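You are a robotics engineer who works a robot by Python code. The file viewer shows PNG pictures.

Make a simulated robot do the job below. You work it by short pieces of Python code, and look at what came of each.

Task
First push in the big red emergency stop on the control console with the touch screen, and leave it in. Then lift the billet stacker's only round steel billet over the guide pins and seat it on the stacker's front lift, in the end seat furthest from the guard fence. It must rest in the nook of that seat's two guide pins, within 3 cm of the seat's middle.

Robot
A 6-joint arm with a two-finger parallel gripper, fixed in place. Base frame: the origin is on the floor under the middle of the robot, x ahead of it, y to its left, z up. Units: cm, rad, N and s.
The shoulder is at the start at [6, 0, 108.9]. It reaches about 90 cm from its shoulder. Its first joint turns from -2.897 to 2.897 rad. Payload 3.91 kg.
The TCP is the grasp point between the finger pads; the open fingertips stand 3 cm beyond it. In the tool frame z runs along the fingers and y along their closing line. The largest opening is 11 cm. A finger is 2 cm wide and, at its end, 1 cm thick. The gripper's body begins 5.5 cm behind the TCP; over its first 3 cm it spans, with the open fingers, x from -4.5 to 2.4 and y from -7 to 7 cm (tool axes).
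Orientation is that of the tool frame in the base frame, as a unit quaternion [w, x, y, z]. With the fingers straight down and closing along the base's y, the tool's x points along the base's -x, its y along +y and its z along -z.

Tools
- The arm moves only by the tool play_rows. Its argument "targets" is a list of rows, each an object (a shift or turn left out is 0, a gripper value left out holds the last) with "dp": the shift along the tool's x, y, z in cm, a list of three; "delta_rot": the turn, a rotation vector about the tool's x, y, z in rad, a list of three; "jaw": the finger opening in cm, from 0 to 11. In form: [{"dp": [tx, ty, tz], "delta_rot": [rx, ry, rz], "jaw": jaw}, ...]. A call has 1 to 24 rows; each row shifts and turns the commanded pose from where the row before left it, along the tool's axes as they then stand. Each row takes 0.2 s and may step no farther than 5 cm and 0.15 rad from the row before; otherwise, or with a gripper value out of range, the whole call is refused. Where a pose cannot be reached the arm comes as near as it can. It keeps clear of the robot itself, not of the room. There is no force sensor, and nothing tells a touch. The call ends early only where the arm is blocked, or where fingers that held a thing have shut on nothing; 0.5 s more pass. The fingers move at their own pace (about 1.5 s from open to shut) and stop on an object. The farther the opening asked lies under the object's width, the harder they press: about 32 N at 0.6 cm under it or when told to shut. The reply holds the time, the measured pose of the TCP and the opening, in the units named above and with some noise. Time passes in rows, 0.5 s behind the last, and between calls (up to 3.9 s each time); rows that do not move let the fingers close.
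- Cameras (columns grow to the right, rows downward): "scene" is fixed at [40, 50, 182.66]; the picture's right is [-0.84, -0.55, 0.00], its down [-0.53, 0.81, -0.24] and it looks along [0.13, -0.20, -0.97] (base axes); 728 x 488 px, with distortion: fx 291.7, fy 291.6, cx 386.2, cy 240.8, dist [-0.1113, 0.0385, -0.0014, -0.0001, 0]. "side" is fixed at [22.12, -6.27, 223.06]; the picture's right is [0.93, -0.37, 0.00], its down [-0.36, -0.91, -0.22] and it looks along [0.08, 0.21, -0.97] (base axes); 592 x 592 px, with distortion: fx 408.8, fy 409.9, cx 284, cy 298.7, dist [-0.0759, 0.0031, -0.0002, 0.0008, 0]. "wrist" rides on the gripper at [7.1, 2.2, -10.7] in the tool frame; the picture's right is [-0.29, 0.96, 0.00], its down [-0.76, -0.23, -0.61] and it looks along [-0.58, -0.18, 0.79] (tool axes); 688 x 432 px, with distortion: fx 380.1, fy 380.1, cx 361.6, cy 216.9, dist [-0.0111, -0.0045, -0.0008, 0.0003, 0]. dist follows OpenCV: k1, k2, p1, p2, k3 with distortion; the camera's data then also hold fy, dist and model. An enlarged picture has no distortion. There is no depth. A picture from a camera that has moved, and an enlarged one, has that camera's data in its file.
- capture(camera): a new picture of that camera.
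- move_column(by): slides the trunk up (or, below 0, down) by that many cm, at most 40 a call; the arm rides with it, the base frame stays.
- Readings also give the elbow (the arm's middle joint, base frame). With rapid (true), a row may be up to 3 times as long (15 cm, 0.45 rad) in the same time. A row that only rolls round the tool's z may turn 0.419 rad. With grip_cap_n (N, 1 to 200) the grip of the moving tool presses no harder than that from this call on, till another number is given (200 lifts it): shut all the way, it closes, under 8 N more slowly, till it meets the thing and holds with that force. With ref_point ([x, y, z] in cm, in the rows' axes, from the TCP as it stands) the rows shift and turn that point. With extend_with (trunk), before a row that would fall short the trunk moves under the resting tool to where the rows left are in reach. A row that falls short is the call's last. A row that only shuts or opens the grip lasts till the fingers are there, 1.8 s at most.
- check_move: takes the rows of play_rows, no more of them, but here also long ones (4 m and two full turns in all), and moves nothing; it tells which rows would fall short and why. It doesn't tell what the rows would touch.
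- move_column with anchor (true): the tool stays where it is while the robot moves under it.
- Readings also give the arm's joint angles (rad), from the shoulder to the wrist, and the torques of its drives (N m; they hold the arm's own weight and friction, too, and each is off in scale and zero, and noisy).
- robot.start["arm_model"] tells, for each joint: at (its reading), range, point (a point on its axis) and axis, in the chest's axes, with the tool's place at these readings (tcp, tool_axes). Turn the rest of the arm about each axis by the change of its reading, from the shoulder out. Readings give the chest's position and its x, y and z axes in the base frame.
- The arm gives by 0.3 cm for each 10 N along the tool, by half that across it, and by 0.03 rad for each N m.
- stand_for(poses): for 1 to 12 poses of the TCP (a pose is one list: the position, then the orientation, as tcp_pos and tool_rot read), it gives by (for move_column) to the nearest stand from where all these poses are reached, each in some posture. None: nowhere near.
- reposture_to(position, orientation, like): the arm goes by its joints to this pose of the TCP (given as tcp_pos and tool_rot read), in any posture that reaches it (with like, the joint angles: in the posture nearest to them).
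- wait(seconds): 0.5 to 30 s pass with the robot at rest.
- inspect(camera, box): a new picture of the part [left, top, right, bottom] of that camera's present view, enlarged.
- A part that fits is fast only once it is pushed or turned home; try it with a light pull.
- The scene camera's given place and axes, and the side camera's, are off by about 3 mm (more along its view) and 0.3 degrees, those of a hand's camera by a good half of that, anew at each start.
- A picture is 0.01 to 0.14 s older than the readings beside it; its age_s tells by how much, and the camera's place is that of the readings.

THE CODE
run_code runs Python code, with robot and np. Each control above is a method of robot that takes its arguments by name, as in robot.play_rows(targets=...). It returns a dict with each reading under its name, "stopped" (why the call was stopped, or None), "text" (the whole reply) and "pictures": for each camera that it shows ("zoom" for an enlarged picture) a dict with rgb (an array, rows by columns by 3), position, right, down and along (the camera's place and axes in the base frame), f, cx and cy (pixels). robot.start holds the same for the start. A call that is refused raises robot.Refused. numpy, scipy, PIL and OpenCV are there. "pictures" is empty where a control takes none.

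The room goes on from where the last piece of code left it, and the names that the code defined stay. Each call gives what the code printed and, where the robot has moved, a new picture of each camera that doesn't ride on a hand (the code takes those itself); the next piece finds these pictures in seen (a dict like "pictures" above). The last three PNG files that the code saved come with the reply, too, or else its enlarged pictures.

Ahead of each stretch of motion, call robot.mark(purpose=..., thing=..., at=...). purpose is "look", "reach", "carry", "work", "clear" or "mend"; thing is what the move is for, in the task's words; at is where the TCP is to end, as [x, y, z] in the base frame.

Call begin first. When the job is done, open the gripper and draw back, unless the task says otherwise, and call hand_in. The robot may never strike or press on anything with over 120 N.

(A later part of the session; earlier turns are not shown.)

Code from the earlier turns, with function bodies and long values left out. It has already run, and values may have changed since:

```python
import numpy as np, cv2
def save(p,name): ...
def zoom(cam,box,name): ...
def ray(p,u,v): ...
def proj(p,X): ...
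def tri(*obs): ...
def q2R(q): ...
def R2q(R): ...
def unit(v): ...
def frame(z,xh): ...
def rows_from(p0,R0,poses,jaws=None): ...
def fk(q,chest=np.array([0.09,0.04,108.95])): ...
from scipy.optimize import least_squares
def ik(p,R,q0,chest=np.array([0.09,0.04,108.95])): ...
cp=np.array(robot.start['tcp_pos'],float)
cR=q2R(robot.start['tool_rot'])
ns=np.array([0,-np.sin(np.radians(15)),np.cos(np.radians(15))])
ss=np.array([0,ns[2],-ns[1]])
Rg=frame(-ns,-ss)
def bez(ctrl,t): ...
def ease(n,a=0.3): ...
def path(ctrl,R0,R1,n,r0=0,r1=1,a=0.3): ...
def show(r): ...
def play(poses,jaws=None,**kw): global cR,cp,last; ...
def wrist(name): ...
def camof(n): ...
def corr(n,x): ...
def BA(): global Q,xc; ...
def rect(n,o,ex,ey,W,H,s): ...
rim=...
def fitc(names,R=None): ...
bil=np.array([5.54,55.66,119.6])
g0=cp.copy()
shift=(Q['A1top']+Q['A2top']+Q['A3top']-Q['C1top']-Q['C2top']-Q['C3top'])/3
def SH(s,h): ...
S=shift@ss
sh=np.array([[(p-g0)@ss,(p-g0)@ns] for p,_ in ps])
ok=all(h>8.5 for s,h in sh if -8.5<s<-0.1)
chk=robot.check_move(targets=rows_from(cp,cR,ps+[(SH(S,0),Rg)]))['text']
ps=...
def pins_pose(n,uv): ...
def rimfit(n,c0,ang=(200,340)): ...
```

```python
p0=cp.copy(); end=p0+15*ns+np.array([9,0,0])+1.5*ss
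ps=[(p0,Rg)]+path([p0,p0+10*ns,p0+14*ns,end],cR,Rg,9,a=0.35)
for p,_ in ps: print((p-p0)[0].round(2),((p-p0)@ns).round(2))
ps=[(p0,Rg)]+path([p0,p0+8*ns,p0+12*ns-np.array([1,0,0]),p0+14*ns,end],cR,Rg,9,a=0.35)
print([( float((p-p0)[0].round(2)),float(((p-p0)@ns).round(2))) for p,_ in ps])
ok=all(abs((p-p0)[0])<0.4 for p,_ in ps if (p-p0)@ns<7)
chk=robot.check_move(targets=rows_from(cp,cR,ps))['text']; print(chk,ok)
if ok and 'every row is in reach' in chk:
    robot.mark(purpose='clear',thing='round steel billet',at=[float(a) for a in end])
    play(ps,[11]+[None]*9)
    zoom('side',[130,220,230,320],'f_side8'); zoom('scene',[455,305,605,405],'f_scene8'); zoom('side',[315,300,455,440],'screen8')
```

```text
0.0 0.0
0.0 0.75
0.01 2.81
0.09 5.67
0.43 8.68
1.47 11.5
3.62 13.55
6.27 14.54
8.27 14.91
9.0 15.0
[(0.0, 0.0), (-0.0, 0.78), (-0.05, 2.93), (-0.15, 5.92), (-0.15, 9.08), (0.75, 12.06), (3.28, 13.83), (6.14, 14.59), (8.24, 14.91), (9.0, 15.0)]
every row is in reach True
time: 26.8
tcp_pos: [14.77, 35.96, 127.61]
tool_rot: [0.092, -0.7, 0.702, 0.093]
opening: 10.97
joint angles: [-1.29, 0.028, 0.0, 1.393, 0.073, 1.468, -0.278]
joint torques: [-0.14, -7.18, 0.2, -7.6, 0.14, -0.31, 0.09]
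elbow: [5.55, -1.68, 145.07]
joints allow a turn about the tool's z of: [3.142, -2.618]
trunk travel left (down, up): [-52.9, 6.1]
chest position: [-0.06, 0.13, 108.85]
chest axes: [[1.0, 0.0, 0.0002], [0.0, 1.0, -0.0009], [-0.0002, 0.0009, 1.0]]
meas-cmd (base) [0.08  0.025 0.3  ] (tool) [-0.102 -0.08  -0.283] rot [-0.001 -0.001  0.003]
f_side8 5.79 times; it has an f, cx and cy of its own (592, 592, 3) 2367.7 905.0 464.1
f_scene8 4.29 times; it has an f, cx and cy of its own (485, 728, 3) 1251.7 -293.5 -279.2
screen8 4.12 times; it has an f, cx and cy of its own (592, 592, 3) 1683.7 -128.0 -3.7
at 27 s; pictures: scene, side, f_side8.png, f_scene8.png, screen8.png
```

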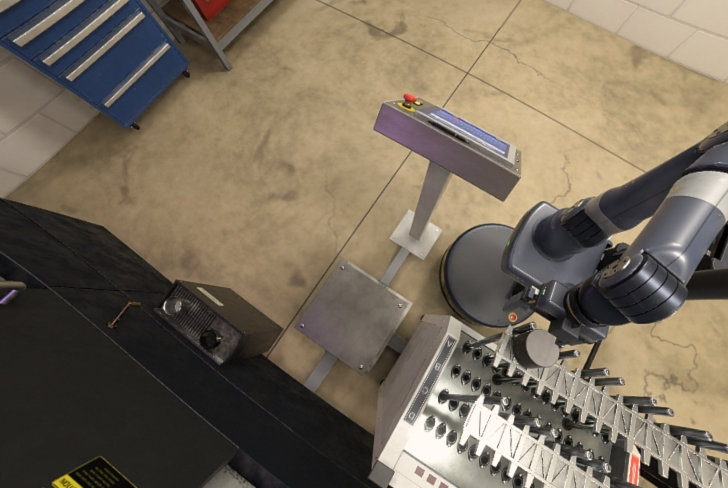

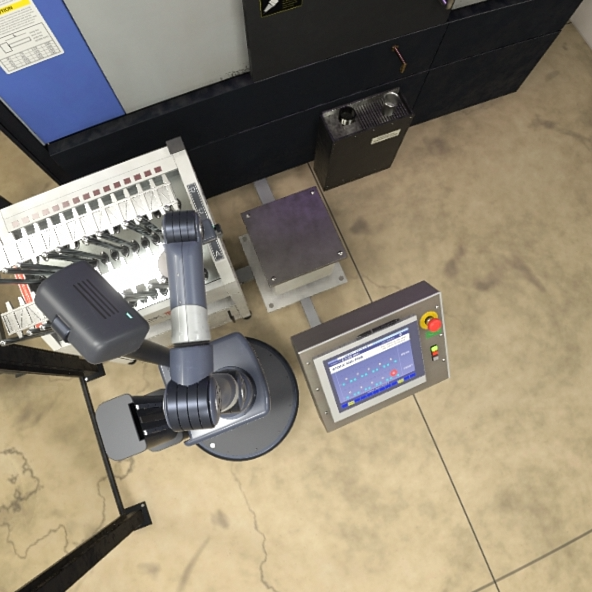

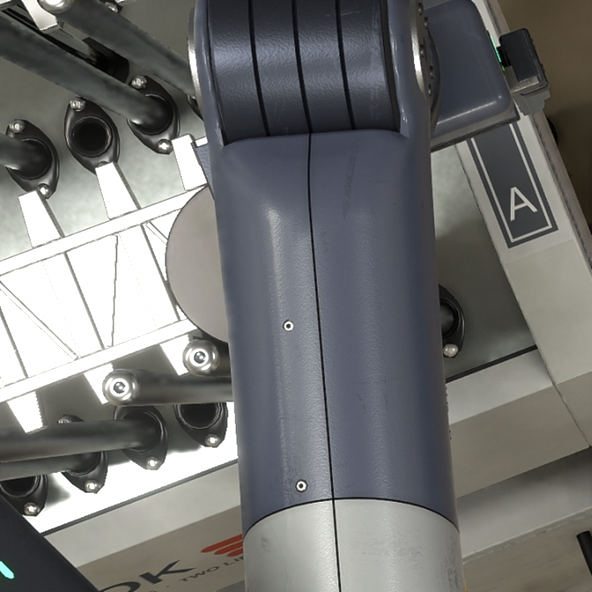

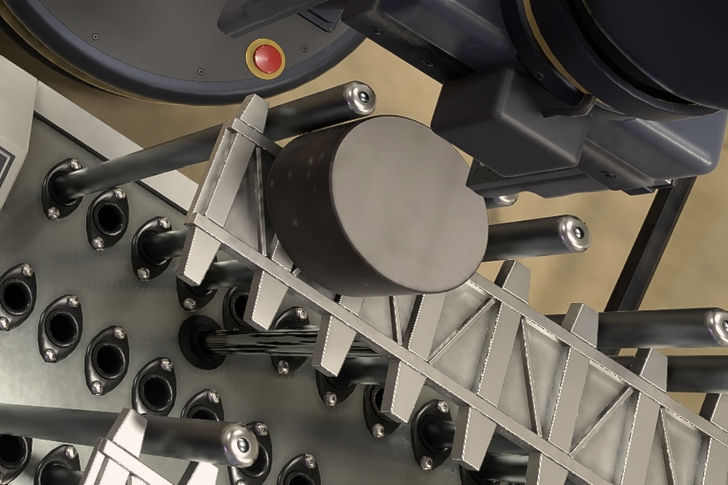

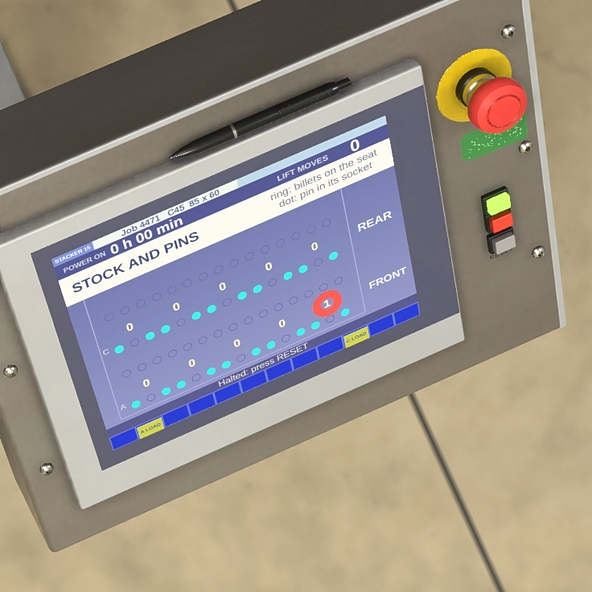

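```python
rim['f_scene8']=[(332,178),(345,137),(388,116),(425,125),(484,205),(486,245),(465,280),(425,292),(375,270),(343,225)]
rim['f_side8']=[(166,260),(176,218),(205,188),(177,302),(215,338)]
x,e=fitc(['f_scene8','f_side8'],4.2); d=x[:3]-(Q['A1top']+Q['A2top'])/2
print(x,e,'x,s,h',d[0],d@ss,d@ns,'vs nook',x[:3]-(bil+shift))
zoom('scene',[375,60,465,120],'es_scene8');
```

```text
[  5.624  37.765 114.971   4.25 ] 0.03678086844550078 x,s,h 0.04230652094416154 3.3728370311108793 -0.2918653904068618 vs nook [ 0.072 -0.151  0.157]
es_scene8 7.34 times; it has an f, cx and cy of its own (485, 728, 3) 2140.3 104.2 1387.2
at 27 s; pictures: es_scene8.png
```

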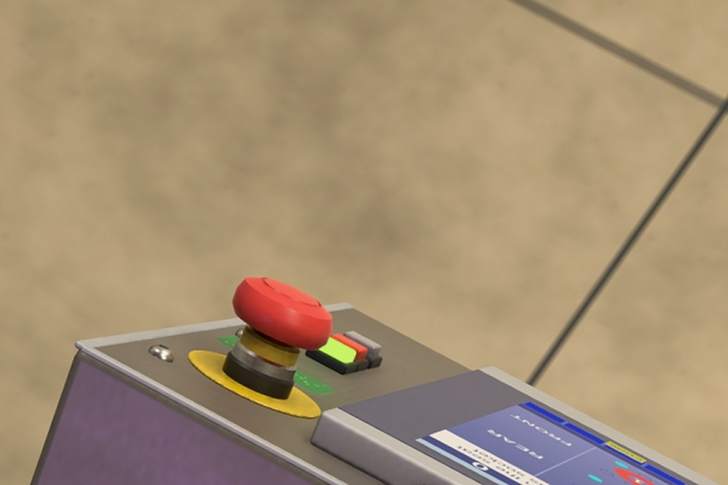

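Request:
hand_in()

```text
Handed in.
```

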